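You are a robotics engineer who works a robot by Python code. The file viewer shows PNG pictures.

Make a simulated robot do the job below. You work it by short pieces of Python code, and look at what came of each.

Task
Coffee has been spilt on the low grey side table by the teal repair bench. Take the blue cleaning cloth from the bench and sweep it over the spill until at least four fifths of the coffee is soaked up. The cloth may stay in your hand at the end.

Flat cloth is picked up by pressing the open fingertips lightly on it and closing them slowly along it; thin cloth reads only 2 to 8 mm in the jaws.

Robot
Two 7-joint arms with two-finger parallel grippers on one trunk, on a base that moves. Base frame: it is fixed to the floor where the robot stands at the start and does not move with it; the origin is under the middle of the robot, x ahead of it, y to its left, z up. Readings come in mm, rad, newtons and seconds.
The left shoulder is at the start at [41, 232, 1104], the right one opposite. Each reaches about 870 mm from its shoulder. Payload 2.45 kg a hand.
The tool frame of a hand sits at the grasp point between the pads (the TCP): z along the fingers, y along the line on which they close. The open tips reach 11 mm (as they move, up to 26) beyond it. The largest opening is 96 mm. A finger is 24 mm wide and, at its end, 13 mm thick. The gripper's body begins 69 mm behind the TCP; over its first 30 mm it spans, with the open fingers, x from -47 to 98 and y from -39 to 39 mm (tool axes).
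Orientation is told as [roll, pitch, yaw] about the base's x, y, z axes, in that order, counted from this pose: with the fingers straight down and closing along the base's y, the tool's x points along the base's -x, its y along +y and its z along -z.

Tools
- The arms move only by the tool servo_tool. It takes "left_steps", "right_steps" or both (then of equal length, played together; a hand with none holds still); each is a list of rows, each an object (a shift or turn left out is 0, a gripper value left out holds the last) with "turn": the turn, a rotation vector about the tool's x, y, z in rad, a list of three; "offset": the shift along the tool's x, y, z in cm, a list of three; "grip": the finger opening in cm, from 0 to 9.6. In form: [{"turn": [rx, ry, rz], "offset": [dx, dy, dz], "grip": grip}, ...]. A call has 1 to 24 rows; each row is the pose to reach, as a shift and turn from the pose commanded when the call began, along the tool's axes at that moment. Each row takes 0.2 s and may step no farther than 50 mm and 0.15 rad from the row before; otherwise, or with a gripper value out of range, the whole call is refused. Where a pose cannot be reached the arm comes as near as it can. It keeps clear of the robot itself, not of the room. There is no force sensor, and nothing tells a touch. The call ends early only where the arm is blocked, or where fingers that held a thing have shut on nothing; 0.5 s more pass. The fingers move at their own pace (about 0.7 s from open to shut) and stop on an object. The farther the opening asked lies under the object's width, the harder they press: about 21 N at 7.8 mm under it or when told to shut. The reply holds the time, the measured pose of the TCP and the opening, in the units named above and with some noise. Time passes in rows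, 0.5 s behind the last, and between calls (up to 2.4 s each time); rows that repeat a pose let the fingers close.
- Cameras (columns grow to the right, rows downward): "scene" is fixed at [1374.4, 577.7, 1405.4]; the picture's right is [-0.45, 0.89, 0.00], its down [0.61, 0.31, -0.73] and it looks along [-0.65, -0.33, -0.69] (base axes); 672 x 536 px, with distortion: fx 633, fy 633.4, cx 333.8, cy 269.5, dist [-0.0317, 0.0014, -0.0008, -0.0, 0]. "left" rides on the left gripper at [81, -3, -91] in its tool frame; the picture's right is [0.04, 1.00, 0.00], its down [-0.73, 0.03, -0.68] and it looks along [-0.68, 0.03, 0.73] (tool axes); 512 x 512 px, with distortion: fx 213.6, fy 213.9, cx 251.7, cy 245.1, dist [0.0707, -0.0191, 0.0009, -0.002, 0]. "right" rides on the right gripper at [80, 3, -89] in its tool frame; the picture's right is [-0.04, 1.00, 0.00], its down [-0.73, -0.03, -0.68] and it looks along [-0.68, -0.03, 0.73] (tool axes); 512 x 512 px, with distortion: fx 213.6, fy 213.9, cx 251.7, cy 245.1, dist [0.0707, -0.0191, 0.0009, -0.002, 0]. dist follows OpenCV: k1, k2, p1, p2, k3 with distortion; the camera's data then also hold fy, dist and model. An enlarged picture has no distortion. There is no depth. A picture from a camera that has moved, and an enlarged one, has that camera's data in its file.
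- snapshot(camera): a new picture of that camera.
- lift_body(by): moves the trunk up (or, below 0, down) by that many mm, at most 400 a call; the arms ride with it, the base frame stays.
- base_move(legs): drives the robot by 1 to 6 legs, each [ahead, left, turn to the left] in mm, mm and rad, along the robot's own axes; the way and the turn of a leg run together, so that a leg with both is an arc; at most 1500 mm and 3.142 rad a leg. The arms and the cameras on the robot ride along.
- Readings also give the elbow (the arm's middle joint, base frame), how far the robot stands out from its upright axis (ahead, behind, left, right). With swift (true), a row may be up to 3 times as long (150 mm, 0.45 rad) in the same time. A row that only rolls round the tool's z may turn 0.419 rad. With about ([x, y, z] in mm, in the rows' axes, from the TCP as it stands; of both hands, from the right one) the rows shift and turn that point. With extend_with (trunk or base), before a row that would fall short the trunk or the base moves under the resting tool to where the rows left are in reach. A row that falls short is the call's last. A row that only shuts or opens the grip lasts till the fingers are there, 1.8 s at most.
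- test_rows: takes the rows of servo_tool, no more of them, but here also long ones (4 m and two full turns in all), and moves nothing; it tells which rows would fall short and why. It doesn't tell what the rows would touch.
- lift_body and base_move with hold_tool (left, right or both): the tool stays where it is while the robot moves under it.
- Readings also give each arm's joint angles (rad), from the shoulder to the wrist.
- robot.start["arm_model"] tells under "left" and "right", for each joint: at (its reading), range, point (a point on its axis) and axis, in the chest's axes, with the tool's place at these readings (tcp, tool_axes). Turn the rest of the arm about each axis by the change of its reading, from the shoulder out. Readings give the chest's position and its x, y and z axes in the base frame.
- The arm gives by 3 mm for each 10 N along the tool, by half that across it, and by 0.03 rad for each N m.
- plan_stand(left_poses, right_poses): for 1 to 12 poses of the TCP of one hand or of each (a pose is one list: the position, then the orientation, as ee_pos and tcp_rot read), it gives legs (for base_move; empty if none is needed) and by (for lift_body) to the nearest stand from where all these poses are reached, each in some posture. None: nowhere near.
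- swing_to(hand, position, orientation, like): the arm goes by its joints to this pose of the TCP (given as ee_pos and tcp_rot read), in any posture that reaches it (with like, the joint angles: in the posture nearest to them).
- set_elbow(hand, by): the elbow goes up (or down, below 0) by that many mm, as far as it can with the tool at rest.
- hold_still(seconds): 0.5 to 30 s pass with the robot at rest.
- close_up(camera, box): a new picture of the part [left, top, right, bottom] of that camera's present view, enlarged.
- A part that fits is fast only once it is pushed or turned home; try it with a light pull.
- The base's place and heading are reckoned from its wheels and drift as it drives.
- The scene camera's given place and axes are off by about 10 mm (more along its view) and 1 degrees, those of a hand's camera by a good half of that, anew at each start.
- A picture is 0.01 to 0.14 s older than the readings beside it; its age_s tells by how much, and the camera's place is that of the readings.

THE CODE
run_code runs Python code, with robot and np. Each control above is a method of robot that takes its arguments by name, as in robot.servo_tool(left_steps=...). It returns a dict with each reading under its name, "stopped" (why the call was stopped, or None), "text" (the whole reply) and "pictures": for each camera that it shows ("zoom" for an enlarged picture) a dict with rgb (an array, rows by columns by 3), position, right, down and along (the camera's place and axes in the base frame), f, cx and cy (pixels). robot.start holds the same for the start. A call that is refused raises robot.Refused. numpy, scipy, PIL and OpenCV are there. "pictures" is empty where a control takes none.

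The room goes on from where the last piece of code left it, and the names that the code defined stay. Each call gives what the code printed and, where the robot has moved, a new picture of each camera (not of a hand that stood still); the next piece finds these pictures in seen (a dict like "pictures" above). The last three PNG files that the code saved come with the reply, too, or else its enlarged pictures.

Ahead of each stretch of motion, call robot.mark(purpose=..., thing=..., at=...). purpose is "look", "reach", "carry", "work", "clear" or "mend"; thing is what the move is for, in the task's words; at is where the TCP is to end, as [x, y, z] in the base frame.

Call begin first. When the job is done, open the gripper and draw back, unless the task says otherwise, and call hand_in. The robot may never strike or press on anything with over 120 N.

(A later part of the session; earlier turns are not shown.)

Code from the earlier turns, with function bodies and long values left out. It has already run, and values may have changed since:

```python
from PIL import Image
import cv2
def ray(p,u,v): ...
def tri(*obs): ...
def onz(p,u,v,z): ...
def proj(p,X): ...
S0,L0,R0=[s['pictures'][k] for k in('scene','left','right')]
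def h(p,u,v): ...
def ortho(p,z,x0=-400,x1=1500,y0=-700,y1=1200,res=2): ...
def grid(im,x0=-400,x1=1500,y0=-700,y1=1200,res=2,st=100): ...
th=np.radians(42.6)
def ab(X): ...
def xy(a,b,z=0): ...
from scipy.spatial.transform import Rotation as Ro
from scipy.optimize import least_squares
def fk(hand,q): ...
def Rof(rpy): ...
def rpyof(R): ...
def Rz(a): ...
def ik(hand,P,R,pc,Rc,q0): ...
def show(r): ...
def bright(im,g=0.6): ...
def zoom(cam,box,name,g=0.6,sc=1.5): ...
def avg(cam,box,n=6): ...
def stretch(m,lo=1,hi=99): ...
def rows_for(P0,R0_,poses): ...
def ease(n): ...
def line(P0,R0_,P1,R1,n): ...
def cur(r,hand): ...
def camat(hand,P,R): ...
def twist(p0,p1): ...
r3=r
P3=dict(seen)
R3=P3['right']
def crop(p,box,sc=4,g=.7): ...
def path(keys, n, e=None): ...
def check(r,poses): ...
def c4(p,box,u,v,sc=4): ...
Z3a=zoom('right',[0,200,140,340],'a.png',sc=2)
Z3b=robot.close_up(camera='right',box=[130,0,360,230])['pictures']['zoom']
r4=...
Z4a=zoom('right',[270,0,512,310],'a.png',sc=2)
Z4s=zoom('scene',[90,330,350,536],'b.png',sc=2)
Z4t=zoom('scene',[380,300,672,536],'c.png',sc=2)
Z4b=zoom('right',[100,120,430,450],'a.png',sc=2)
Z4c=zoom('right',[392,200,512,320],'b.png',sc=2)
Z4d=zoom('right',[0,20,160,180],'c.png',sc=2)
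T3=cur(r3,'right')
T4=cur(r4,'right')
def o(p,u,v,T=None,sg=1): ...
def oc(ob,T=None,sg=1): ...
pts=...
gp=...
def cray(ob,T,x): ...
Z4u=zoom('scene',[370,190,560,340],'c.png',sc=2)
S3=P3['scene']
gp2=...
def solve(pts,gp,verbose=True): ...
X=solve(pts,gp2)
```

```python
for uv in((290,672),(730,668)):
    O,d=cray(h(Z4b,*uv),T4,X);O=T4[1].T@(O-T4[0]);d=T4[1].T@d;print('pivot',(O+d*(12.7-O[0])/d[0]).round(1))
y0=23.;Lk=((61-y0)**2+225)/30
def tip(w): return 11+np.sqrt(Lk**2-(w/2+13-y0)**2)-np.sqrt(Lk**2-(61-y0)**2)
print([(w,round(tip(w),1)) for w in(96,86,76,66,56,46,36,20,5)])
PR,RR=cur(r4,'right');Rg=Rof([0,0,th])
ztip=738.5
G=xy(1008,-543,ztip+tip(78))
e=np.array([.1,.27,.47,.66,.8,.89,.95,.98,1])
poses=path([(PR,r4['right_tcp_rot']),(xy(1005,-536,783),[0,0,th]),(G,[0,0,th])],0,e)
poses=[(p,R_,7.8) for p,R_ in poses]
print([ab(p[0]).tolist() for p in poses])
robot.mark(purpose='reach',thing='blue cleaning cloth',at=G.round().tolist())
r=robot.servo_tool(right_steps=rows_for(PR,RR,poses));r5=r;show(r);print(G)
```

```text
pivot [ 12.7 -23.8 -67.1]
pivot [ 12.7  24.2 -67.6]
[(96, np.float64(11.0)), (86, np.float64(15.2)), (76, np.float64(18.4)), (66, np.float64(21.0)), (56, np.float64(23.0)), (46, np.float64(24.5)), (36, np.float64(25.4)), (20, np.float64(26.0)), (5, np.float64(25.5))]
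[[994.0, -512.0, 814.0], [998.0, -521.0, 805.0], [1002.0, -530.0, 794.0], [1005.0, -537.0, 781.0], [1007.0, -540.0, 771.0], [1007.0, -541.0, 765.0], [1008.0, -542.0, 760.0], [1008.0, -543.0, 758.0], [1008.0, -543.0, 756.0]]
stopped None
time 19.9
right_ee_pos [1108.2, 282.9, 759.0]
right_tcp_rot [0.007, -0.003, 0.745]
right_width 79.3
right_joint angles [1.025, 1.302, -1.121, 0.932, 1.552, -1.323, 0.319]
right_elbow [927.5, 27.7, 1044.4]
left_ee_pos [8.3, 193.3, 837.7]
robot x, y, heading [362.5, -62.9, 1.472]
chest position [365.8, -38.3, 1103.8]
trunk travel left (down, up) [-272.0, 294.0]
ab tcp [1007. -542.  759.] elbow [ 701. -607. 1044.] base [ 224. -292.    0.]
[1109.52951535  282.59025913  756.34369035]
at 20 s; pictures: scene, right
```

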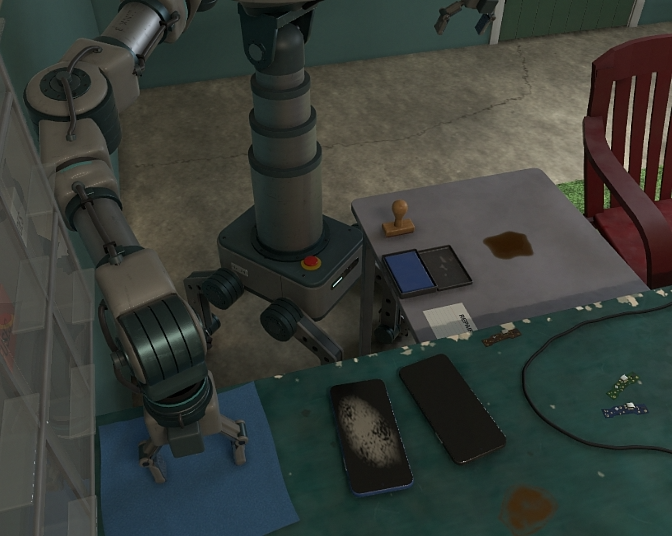

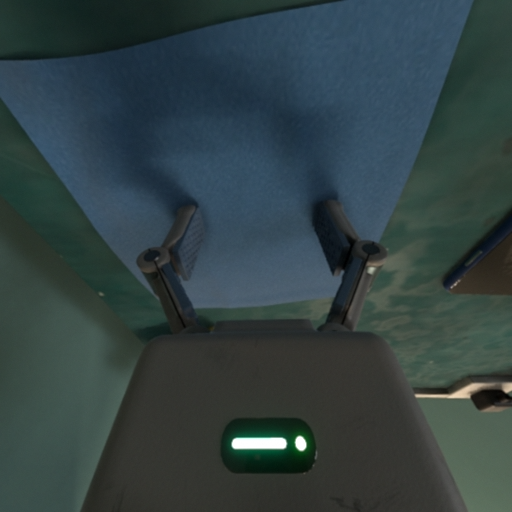

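```python
Z5a=zoom('right',[140,130,390,330],'a.png',sc=2)
Z5s=zoom('scene',[120,390,270,510],'b.png',sc=1.5)
```

```text
at 20 s; pictures: a.png, b.png
```

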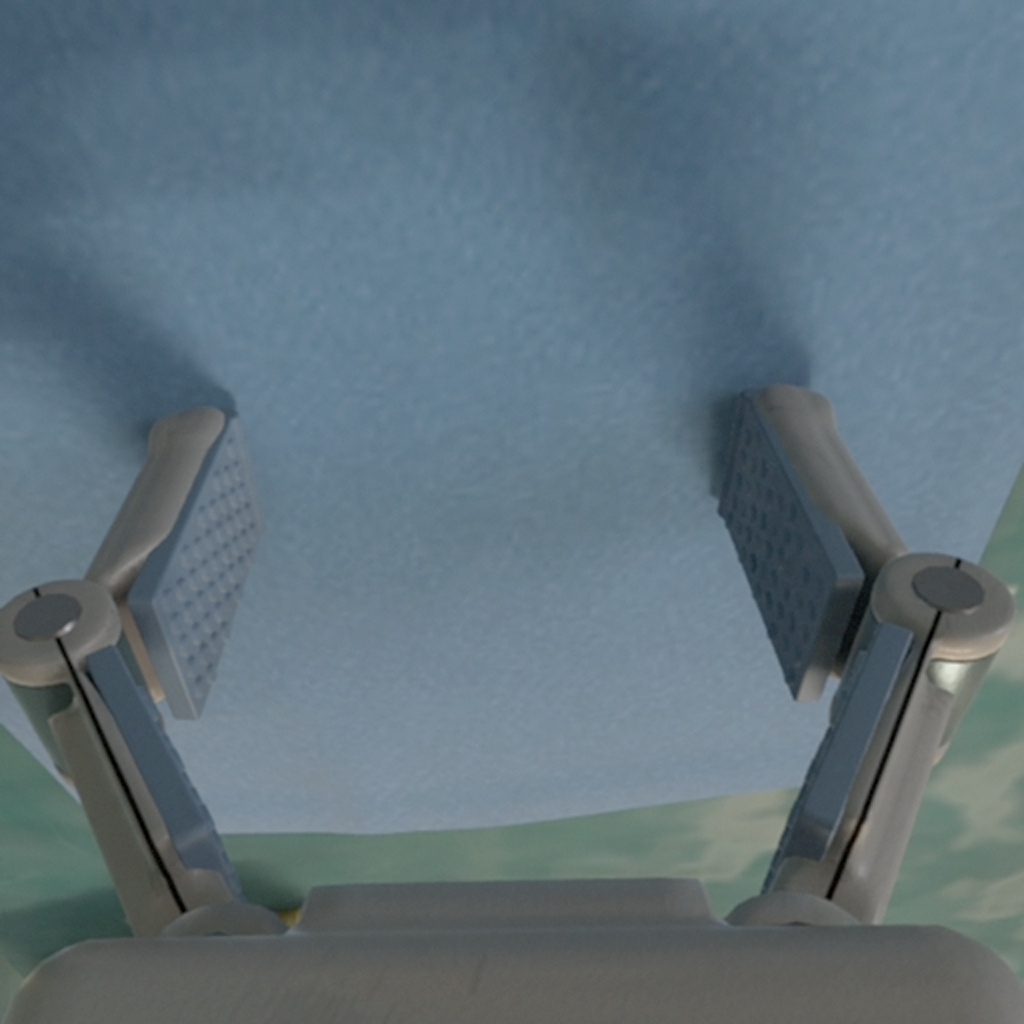

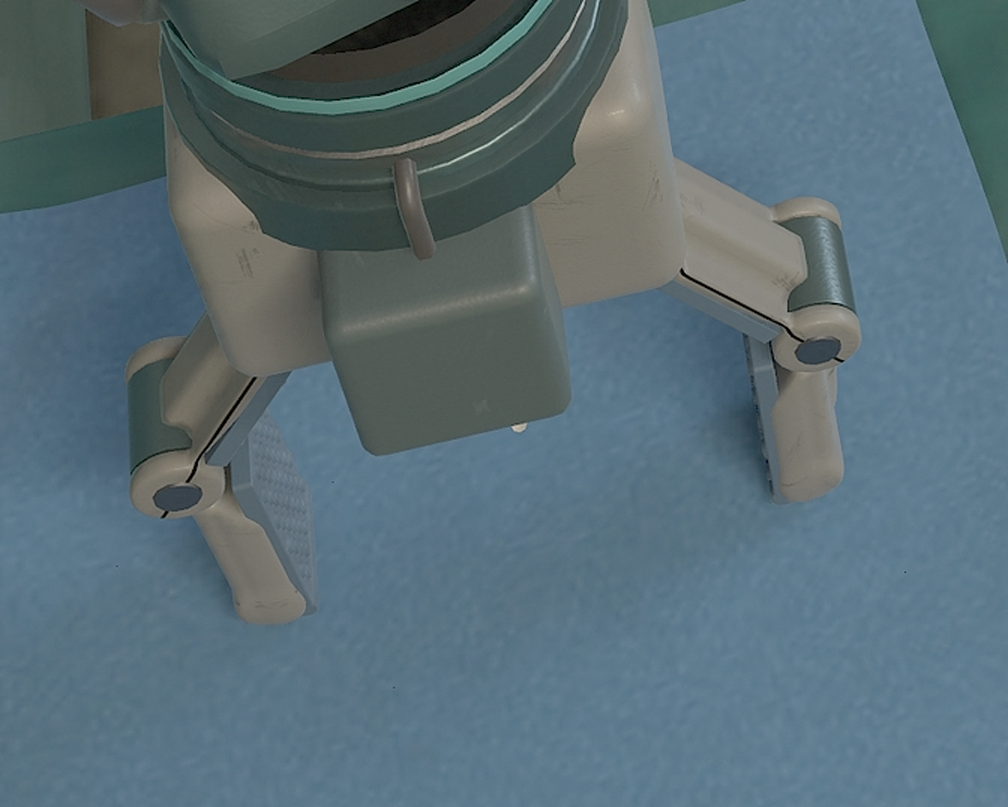

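```python
ws=[73,68,62,56,50,44,38,32,26,20,14,0,0,0]
rows=[{'offset':[0,0,-max(0,min(tip(max(w,20)),26)-tip(78)-1.2)/10],'grip':w/10} for w in ws]
Gc=G+np.array([0,0,-rows[-1]['offset'][2]*10])
robot.mark(purpose='reach',thing='blue cleaning cloth',at=Gc.round().tolist())
r=robot.servo_tool(right_steps=rows);r6=r;show(r);print(Gc)
Z6a=zoom('right',[140,110,390,330],'a.png',sc=1.5)
Z6s=zoom('scene',[90,370,310,536],'b.png',sc=1.5)
```

```text
stopped None
time 29.1
right_ee_pos [1108.1, 282.5, 767.0]
right_tcp_rot [0.001, -0.009, 0.74]
right_width 7.2
right_joint angles [1.035, 1.309, -1.114, 0.942, 1.539, -1.339, 0.332]
right_elbow [932.2, 27.0, 1045.9]
left_ee_pos [6.5, 193.5, 837.1]
robot x, y, heading [362.5, -63.0, 1.472]
chest position [366.8, -38.7, 1105.7]
trunk travel left (down, up) [-272.0, 294.0]
ab tcp [1007. -542.  767.] elbow [ 704. -611. 1046.] base [ 224. -292.    0.]
[1109.52951535  282.59025913  763.3       ]
at 29 s; pictures: scene, right, a.png, b.png
```

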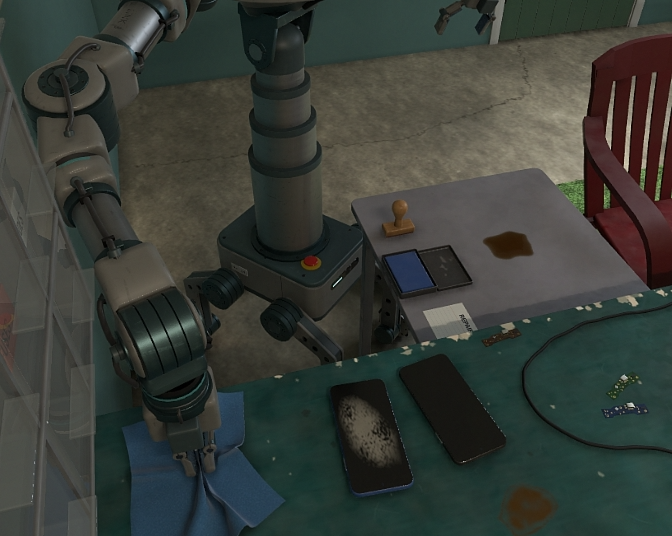

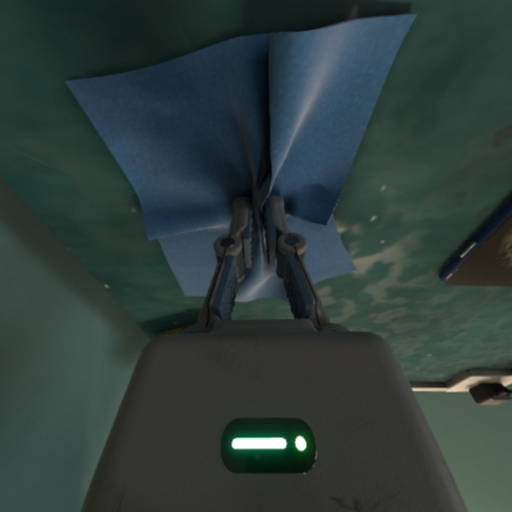

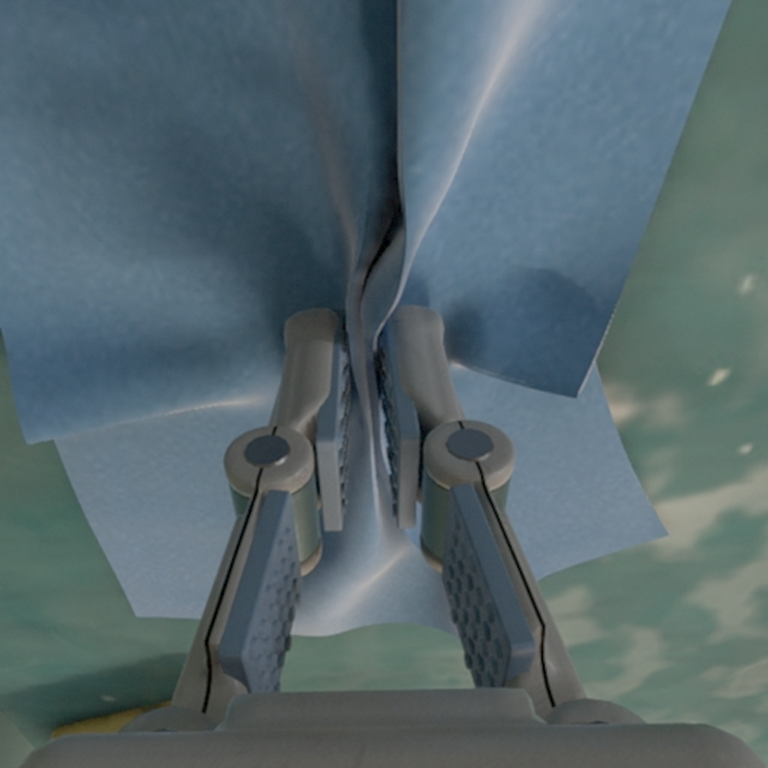

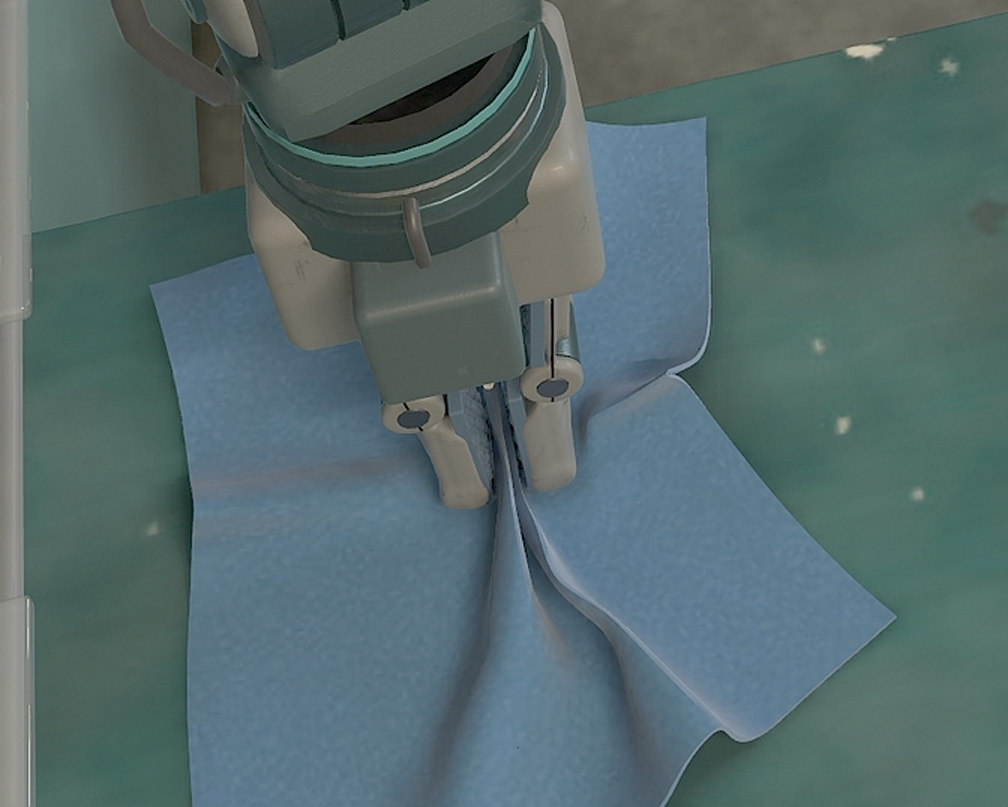

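```python
def fixcam(p,T=None):
    c=dict(p)
    if T is None: M=Ro.from_rotvec(X[3:6]).as_matrix();c['position']=p['position']+X[:3]
    else: M=Ro.from_rotvec(T[1]@X[9:12]).as_matrix();c['position']=p['position']+T[1]@X[6:9]
    for k in('right','down','along'):c[k]=M@p[k]
    return c
def abcam(p):
    c=dict(p);M=Rz(-th)
    for k in('position','right','down','along'):c[k]=M@p[k]
    return c
zt=580.2
kw=dict(x0=330,x1=930,y0=-200,y1=330,res=.6)
def plan_view(p,T=None,name='a.png'): Image.fromarray(grid(bright(ortho(abcam(fixcam(p,T)),zt,**kw)),st=50,**kw)).save(name)
plan_view(Z4u)
for uv in((795,372),(985,298),(1100,325),(1153,460),(960,498),(722,675)): print(ab(onz(*h(fixcam(Z4u),*uv),zt)))
Pc=Gc+np.array([0,0,.5]);Rcmd=Rof([0,0,th])
EW=[0,-.25,th+1.45]
W0=xy(705,100,750)
poses=path([(Pc,[0,0,th]),(xy(998,-526,845),[0,-.03,th+.03]),(xy(940,-440,905),[0,-.1,th+.2]),(xy(820,-190,890),[0,-.2,th+.8]),(xy(730,40,810),[0,-.25,th+1.35]),(W0,EW)],22)
check(r6,poses[::2]+[(xy(670,140,610),Rof(EW)),(xy(460,140,610),Rof(EW)),(xy(460,70,610),Rof(EW))])
print(max(np.linalg.norm(poses[i+1][0]-poses[i][0]) for i in range(21)))
print(robot.test_rows(right_steps=rows_for(Pc,Rcmd,poses))['text'])
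```

```text
[559.  42. 580.]
[543. 109. 580.]
[563. 135. 580.]
[619. 123. 580.]
[620.  64. 580.]
[667. -27. 580.]
[1007. -541.  781.] [ 1.06  1.31 -1.11  0.95  1.52 -1.37  0.34] 0.0 elb [ 703. -616. 1049.] wr [1006. -541.  988.] 615
[1002. -532.  831.] [ 1.12  1.37 -1.08  1.08  1.49 -1.46  0.4 ] 0.0 elb [ 696. -631. 1068.] wr [ 997. -532. 1037.] 597
[ 976. -495.  880.] [ 1.17  1.45 -1.05  1.34  1.48 -1.53  0.51] 0.0 elb [ 685. -649. 1085.] wr [ 964. -496. 1086.] 556
[ 930. -424.  909.] [ 1.2   1.46 -1.03  1.63  1.46 -1.57  0.64] 0.0 elb [ 683. -653. 1090.] wr [ 909. -429. 1114.] 498
[ 885. -341.  915.] [ 1.23  1.36 -1.02  1.81  1.42 -1.6   0.71] 0.0 elb [ 700. -627. 1078.] wr [ 858. -354. 1119.] 455
[ 845. -252.  902.] [ 1.25  1.19 -1.05  1.88  1.34 -1.6   0.71] 0.0 elb [ 725. -575. 1056.] wr [ 815. -274. 1106.] 438
[ 808. -159.  884.] [ 1.28  0.96 -1.11  1.85  1.26 -1.59  0.66] 0.0 elb [ 742. -504. 1033.] wr [ 780. -192. 1086.] 446
[774. -71. 864.] [ 1.3   0.74 -1.18  1.73  1.2  -1.55  0.54] 0.0 elb [ 744. -428. 1017.] wr [ 752. -113. 1065.] 475
[745.   2. 835.] [ 1.3   0.54 -1.23  1.56  1.16 -1.47  0.39] 0.0 elb [ 730. -363. 1003.] wr [ 730.  -46. 1035.] 513
[724.  55. 797.] [ 1.28  0.38 -1.28  1.37  1.13 -1.39  0.27] 0.0 elb [ 709. -313.  989.] wr [714.   5. 997.] 551
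[710.  89. 762.] [ 1.26  0.26 -1.31  1.2   1.11 -1.31  0.18] 0.0 elb [ 687. -279.  978.] wr [703.  39. 962.] 580
[670. 140. 610.] [ 1.12 -0.16 -1.34  0.43  1.09 -0.96 -0.12] 0.0 elb [ 572. -188.  937.] wr [664.  89. 810.] 658
[460. 140. 610.] [ 0.97 -0.17 -1.49  1.    0.75 -1.15  0.53] 0.0 elb [ 543. -205.  892.] wr [454.  89. 810.] 609
[460.  70. 610.] [ 0.92  0.04 -1.52  1.38  0.67 -1.25  0.68] 0.0 elb [ 589. -262.  871.] wr [454.  19. 810.] 549
50.61774841296843
every row is in reach
at 29 s; pictures: scene, a.png
```

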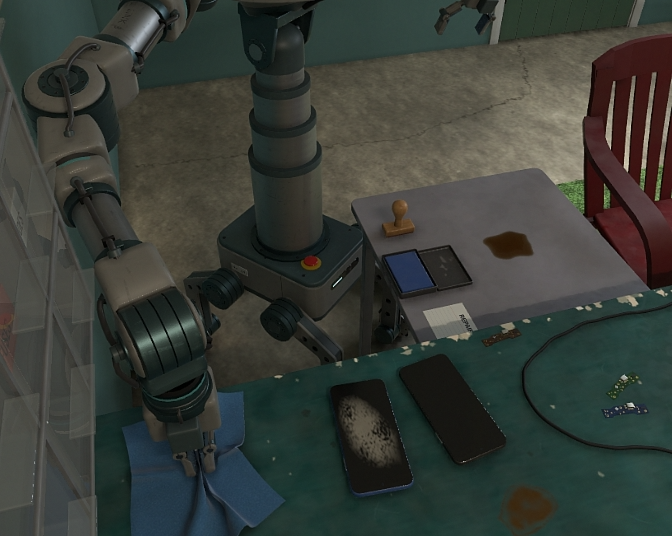

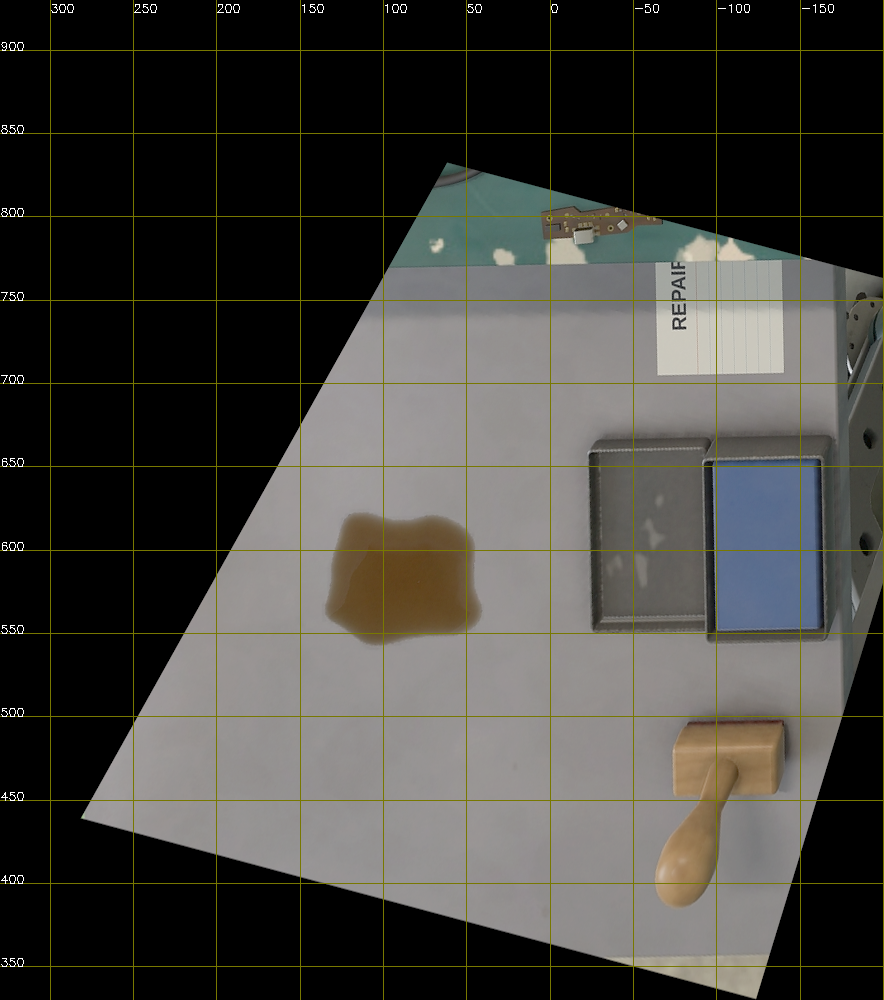

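```python
EW=[0,-.3,th+1.45];W0=xy(700,85,755)
poses=path([(Pc,[0,0,th]),(xy(1003,-522,850),[0,0,th+.03]),(xy(985,-430,918),[0,-.02,th+.15]),(xy(875,-190,905),[0,-.15,th+.75]),(xy(742,25,820),[0,-.29,th+1.35]),(W0,EW)],24)
check(r6,poses[1:14:2]+[(xy(650,110,610),Rof(EW))])
print(max(np.linalg.norm(poses[i+1][0]-poses[i][0]) for i in range(23)))
robot.mark(purpose='carry',thing='blue cleaning cloth',at=W0.round().tolist())
r=robot.servo_tool(right_steps=rows_for(Pc,Rcmd,poses));r7=r;show(r);print(W0)
Z7s=zoom('scene',[400,130,640,340],'b.png',sc=1.5)
```

```text
[1006. -538.  800.] [ 1.09  1.32 -1.1   0.98  1.51 -1.42  0.35] 0.0 elb [ 703. -619. 1056.] wr [1006. -538. 1006.] 611
[1003. -522.  850.] [ 1.18  1.35 -1.07  1.07  1.47 -1.54  0.39] 0.0 elb [ 702. -624. 1069.] wr [1003. -522. 1057.] 599
[ 995. -473.  898.] [ 1.28  1.32 -1.04  1.18  1.42 -1.66  0.46] 0.0 elb [ 708. -614. 1076.] wr [ 993. -473. 1104.] 583
[ 976. -399.  927.] [ 1.35  1.24 -1.03  1.31  1.39 -1.74  0.54] 0.0 elb [ 721. -590. 1076.] wr [ 970. -400. 1133.] 561
[ 944. -318.  931.] [ 1.36  1.16 -1.04  1.46  1.38 -1.74  0.57] 0.0 elb [ 732. -563. 1070.] wr [ 930. -324. 1137.] 534
[ 901. -236.  916.] [ 1.35  1.05 -1.07  1.58  1.34 -1.69  0.56] 0.0 elb [ 741. -529. 1057.] wr [ 881. -251. 1121.] 508
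[ 855. -155.  897.] [ 1.33  0.91 -1.11  1.64  1.29 -1.63  0.54] 0.0 elb [ 747. -483. 1041.] wr [ 831. -182. 1100.] 494
[650. 110. 610.] [ 1.06  0.08 -1.41  0.91  0.96 -0.99  0.16] 0.0 elb [ 622. -251.  911.] wr [643.  49. 807.] 619
47.9645907206263
stopped None
time 35.2
right_ee_pos [456.8, 537.8, 753.1]
right_tcp_rot [-0.002, -0.297, 2.187]
right_width 3.2
right_joint angles [1.237, 0.33, -1.321, 1.325, 1.077, -1.265, 0.237]
right_elbow [712.4, 252.3, 969.9]
left_ee_pos [6.1, 193.9, 836.8]
robot x, y, heading [362.5, -63.0, 1.472]
chest position [364.0, -35.8, 1104.1]
trunk travel left (down, up) [-272.0, 294.0]
ab tcp [700.  87. 753.] elbow [ 695. -296.  970.] base [ 224. -292.    0.]
[457.73350356 536.38143118 755.        ]
at 36 s; pictures: scene, right, b.png
```

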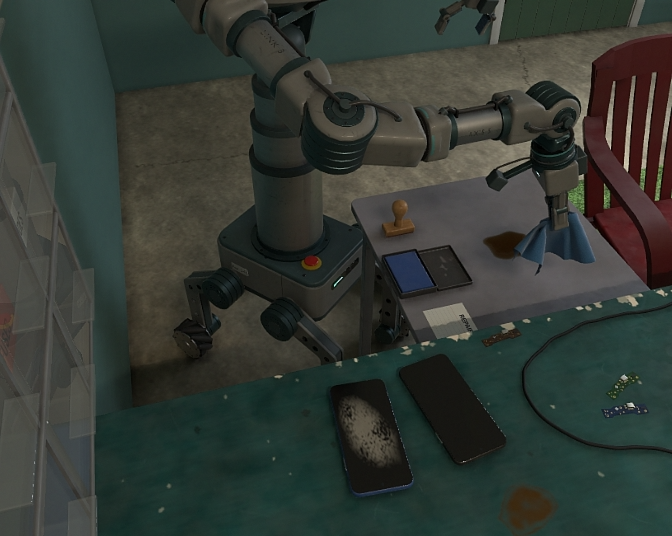

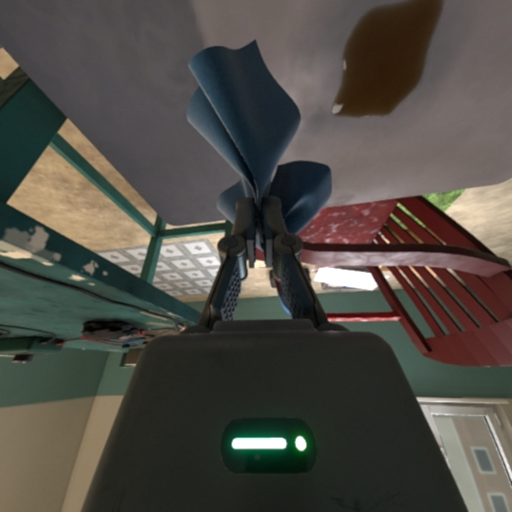

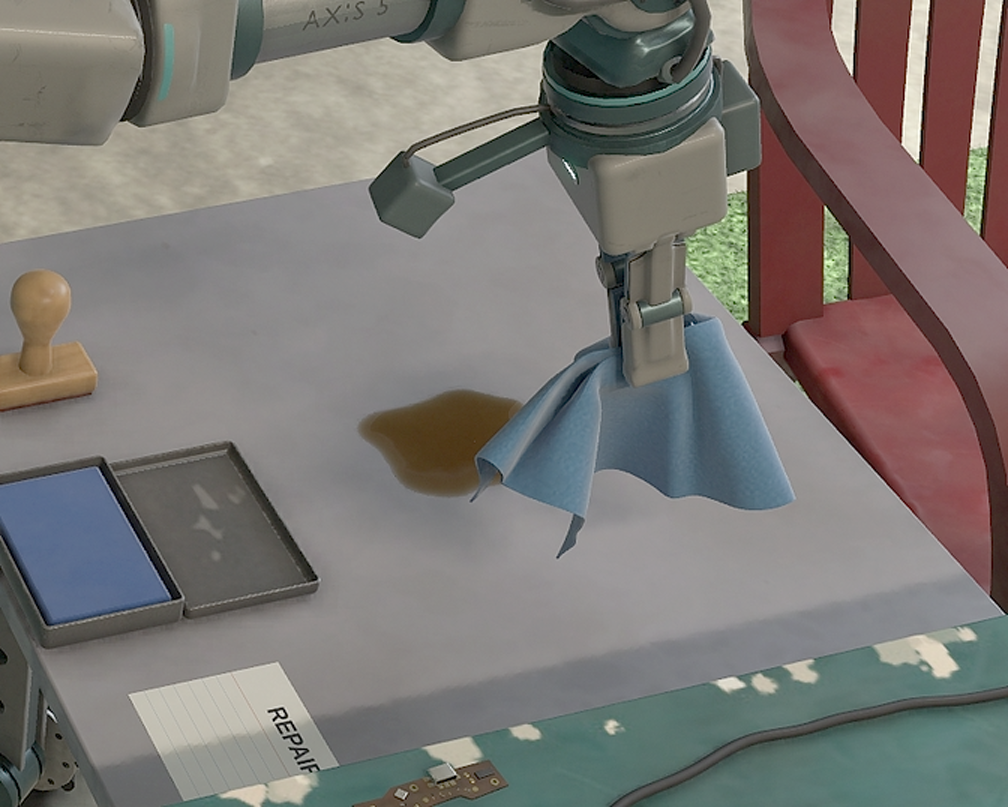

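```python
PR,RR=cur(r7,'right')
ks=[(699,86,738),(696,85,708),(691,84,675),(684,84,648),(674,83,628),(661,83,617),(645,83,614)]+[(a,83,613.5) for a in np.arange(630,490,-14)]+[(494,83,613.5),(488,83,613.5)]
poses=[(xy(*k),RR) for k in ks];print(len(poses))
t=robot.test_rows(right_steps=rows_for(PR,RR,poses))['text'];print(t)
if t.startswith('every'):
    robot.mark(purpose='work',thing='spilt coffee on the low grey side table',at=poses[-1][0].round().tolist())
    r=robot.servo_tool(right_steps=rows_for(PR,RR,poses));r8=r;show(r);Pc=poses[-1][0]
    Z8s=zoom('scene',[400,150,620,330],'b.png',sc=1.5)
```

```text
19
every row is in reach
stopped None
time 40.7
right_ee_pos [305.3, 391.3, 615.7]
right_tcp_rot [-0.002, -0.297, 2.187]
right_width 3.2
right_joint angles [0.939, 0.098, -1.506, 1.407, 0.661, -1.201, 0.66]
right_elbow [627.6, 211.6, 874.7]
left_ee_pos [5.4, 193.1, 836.3]
robot x, y, heading [362.5, -63.0, 1.472]
chest position [363.3, -34.8, 1104.5]
trunk travel left (down, up) [-272.0, 294.0]
ab tcp [490.  81. 616.] elbow [ 605. -269.  875.] base [ 224. -292.    0.]
at 41 s; pictures: scene, right, b.png
```

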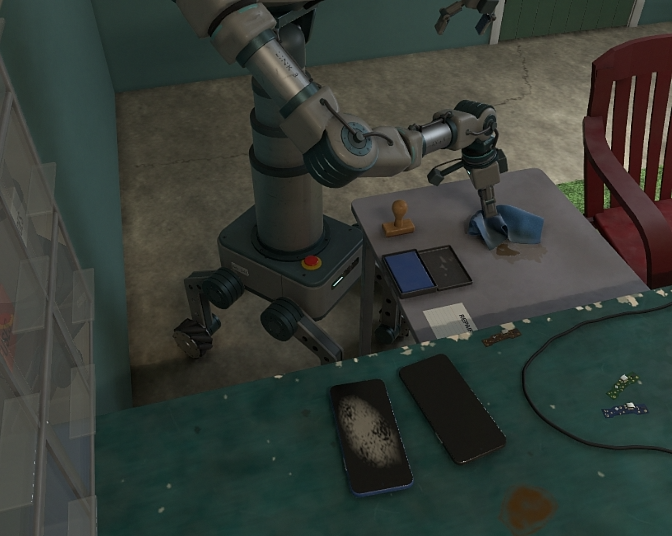

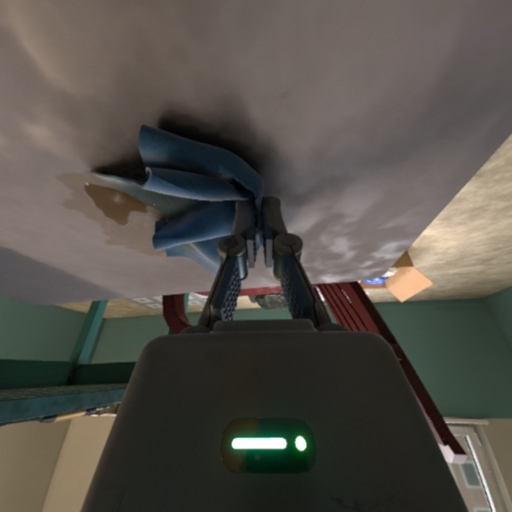

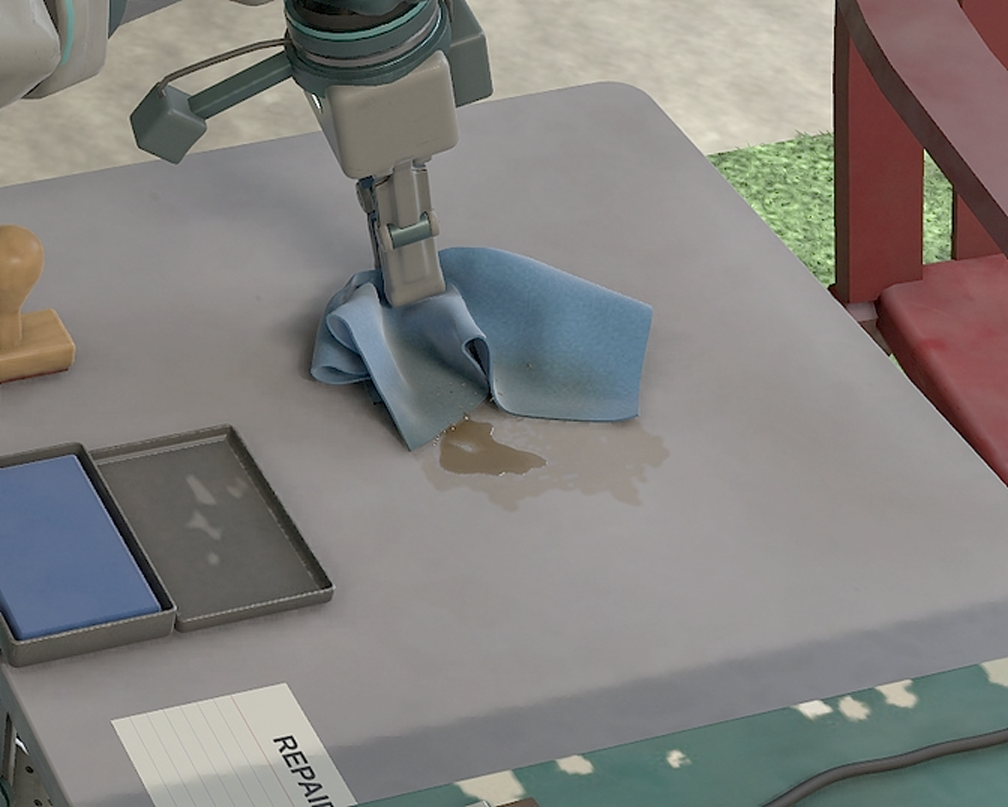

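```python
print(ab(onz(fixcam(Z8s),485/1.5,455/1.5,zt)))
aa=[493,502]+list(np.linspace(513,716,20))+[725,730]
poses=[(xy(a,83-8*min(1,(a-488)/70),612.5),RR) for a in aa]
t=robot.test_rows(right_steps=rows_for(Pc,RR,poses))['text'];print(t)
if t.startswith('every'):
    robot.mark(purpose='work',thing='spilt coffee on the low grey side table',at=poses[-1][0].round().tolist())
    r=robot.servo_tool(right_steps=rows_for(Pc,RR,poses));r9=r;show(r);Pc=poses[-1][0]
    Z9s=zoom('scene',[400,150,620,330],'b.png',sc=1.5)
    Z9r=zoom('right',[262,60,512,310],'a.png',sc=2)
```

```text
[599.  75. 580.]
every row is in reach
stopped None
time 46.1
right_ee_pos [488.2, 549.5, 615.3]
right_tcp_rot [-0.001, -0.297, 2.187]
right_width 3.2
right_joint angles [1.084, 0.229, -1.368, 0.937, 1.066, -0.977, 0.005]
right_elbow [677.2, 236.7, 919.7]
left_ee_pos [5.5, 193.2, 836.3]
robot x, y, heading [362.5, -63.0, 1.472]
chest position [364.1, -35.7, 1103.9]
trunk travel left (down, up) [-272.0, 294.0]
ab tcp [731.  74. 615.] elbow [ 659. -284.  920.] base [ 224. -292.    0.]
at 46 s; pictures: scene, right, b.png, a.png
```

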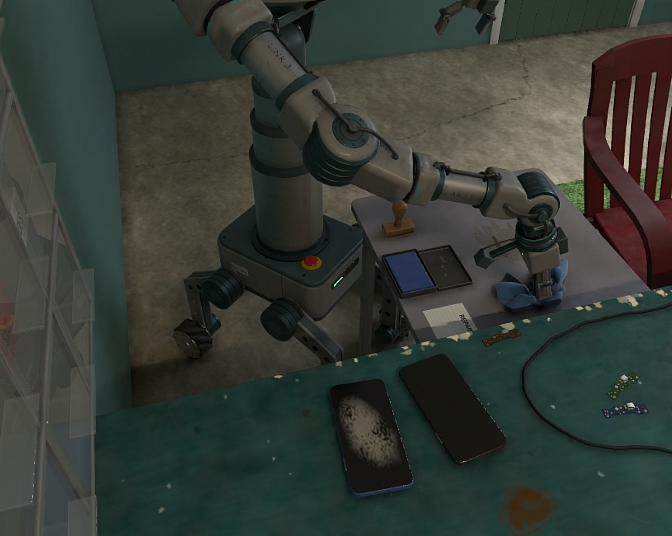

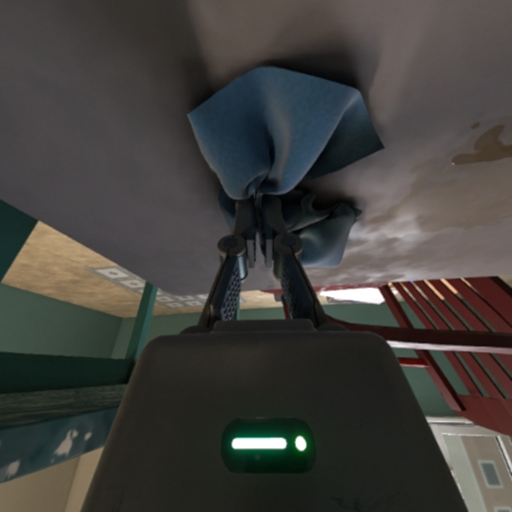

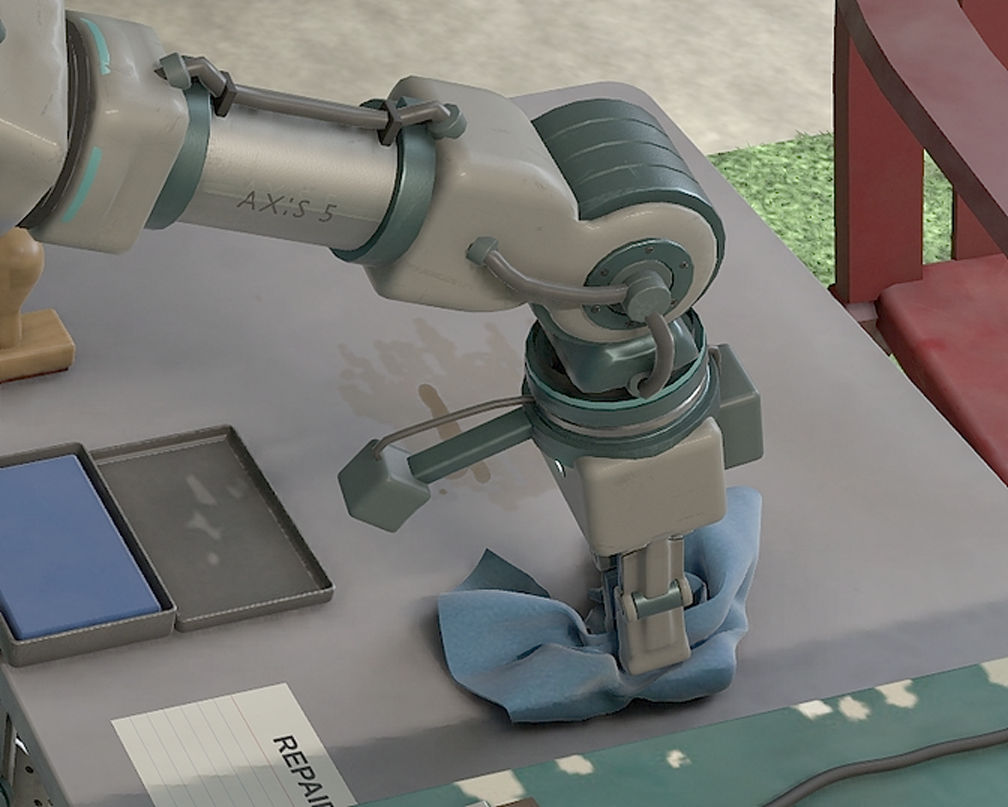

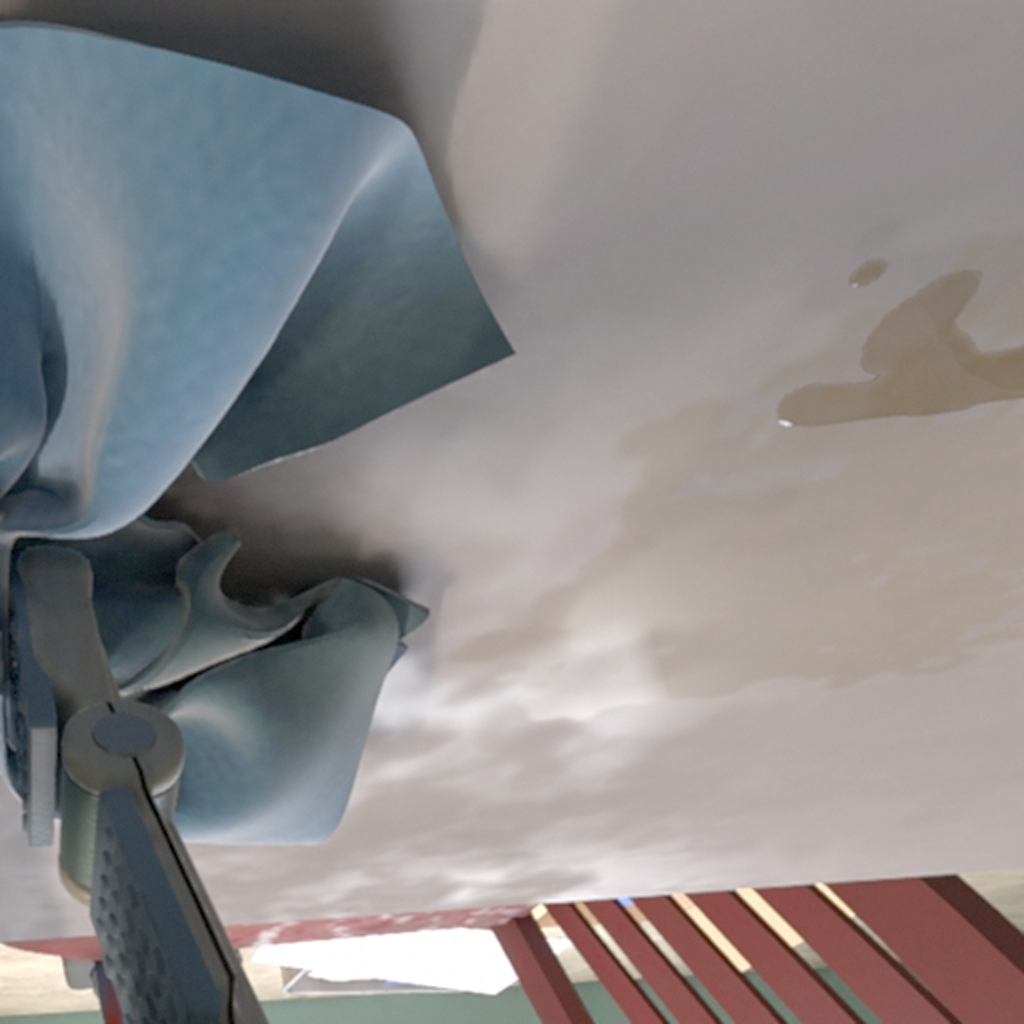

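```python
def px(p,u,v,sc,n=2):
    u=int(u/sc);v=int(v/sc);return p['rgb'][v-n:v+n+1,u-n:u+n+1].reshape(-1,3).mean(0)
def od(a,b): return (2.2*np.log(b/a)).round(3)
print('orig',px(Z4u,990,390,2),od(px(Z4u,990,390,2),px(Z4u,990,540,2)),'edge',od(px(Z4u,950,470,2),px(Z4u,990,540,2)))
print('puddle1',od(px(Z8s,480,455,1.5),px(Z8s,470,530,1.5)))
print('streak',od(px(Z9s,478,468,1.5,1),px(Z9s,450,530,1.5)),od(px(Z9s,430,397,1.5,1),px(Z9s,310,370,1.5)))
print('film',od(px(Z9s,390,400,1.5),px(Z9s,310,370,1.5)),od(px(Z9s,520,470,1.5),px(Z9s,450,530,1.5)))
print('streak ends',ab(onz(fixcam(Z9s),425/1.5,386/1.5,zt)),ab(onz(fixcam(Z9s),484/1.5,482/1.5,zt)))
plan_view(Z9s)
```

```text
orig [50.6  27.76  6.96] [1.661 2.895 5.898] edge [1.42  2.258 3.959]
puddle1 [0.999 1.355 2.114]
streak [0.2   0.509 1.001] [0.684 1.008 1.609]
film [0.132 0.209 0.335] [-0.403 -0.294 -0.161]
streak ends [550.  70. 580.] [615.  67. 580.]
at 46 s; pictures: a.png
```

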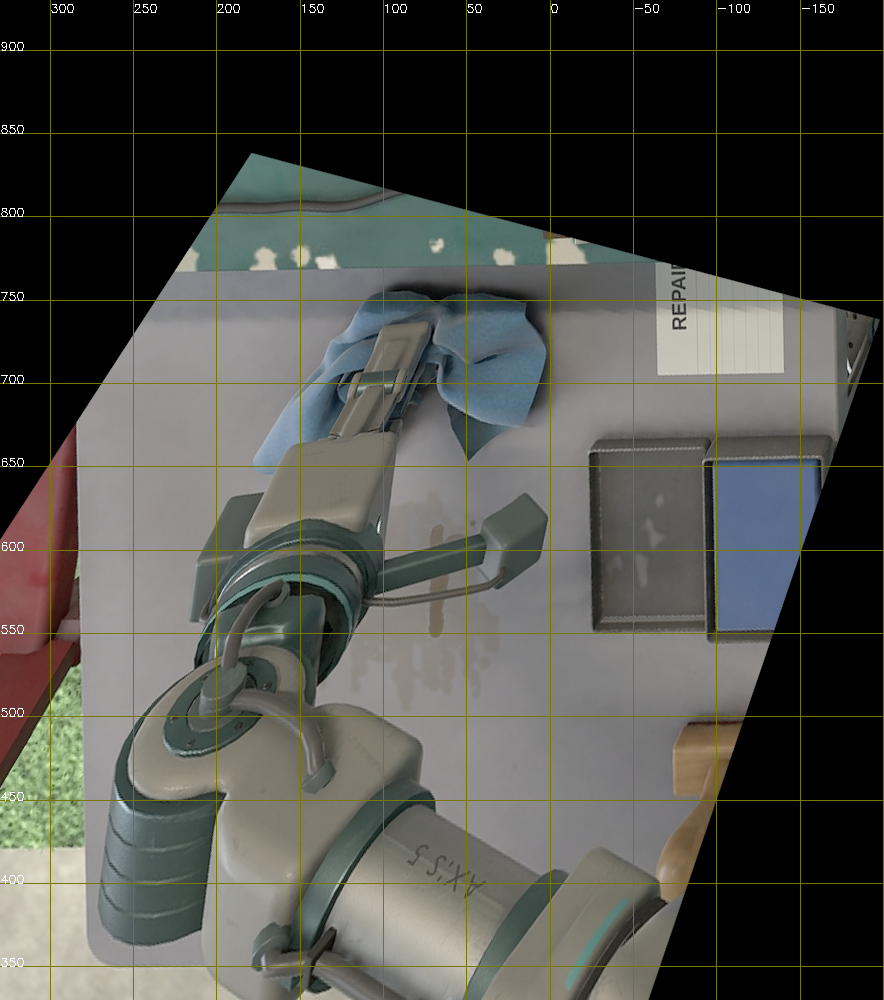

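```python
ks=[(723,79,612),(709,88,611.5),(690,98,611),(668,104,611)]+[(a,105,611) for a in np.linspace(648,490,14)]+[(475,105,617),(463,104,640),(456,102,680),(452,100,720),(450,98,748),(450,97,760)]
poses=[(xy(*k),RR) for k in ks];print(len(poses))
t=robot.test_rows(right_steps=rows_for(Pc,RR,poses))['text'];print(t)
if t.startswith('every'):
    robot.mark(purpose='work',thing='spilt coffee on the low grey side table',at=poses[-1][0].round().tolist())
    r=robot.servo_tool(right_steps=rows_for(Pc,RR,poses));r10=r;show(r);Pc=poses[-1][0]
    Z10=zoom('scene',[370,190,560,340],'b.png',sc=2)
    Z10w=zoom('scene',[350,110,660,350],'c.png',sc=2)
```

```text
24
every row is in reach
stopped None
time 51.3
right_ee_pos [265.6, 373.9, 761.2]
right_tcp_rot [-0.001, -0.297, 2.187]
right_width 3.2
right_joint angles [1.119, 0.042, -1.415, 1.669, 0.805, -1.522, 0.806]
right_elbow [611.8, 252.6, 926.1]
left_ee_pos [5.4, 193.1, 836.3]
robot x, y, heading [362.5, -63.0, 1.472]
chest position [363.8, -36.1, 1104.5]
trunk travel left (down, up) [-272.0, 294.0]
ab tcp [449.  95. 761.] elbow [ 621. -228.  926.] base [ 224. -292.    0.]
at 53 s; pictures: scene, right, b.png, c.png
```

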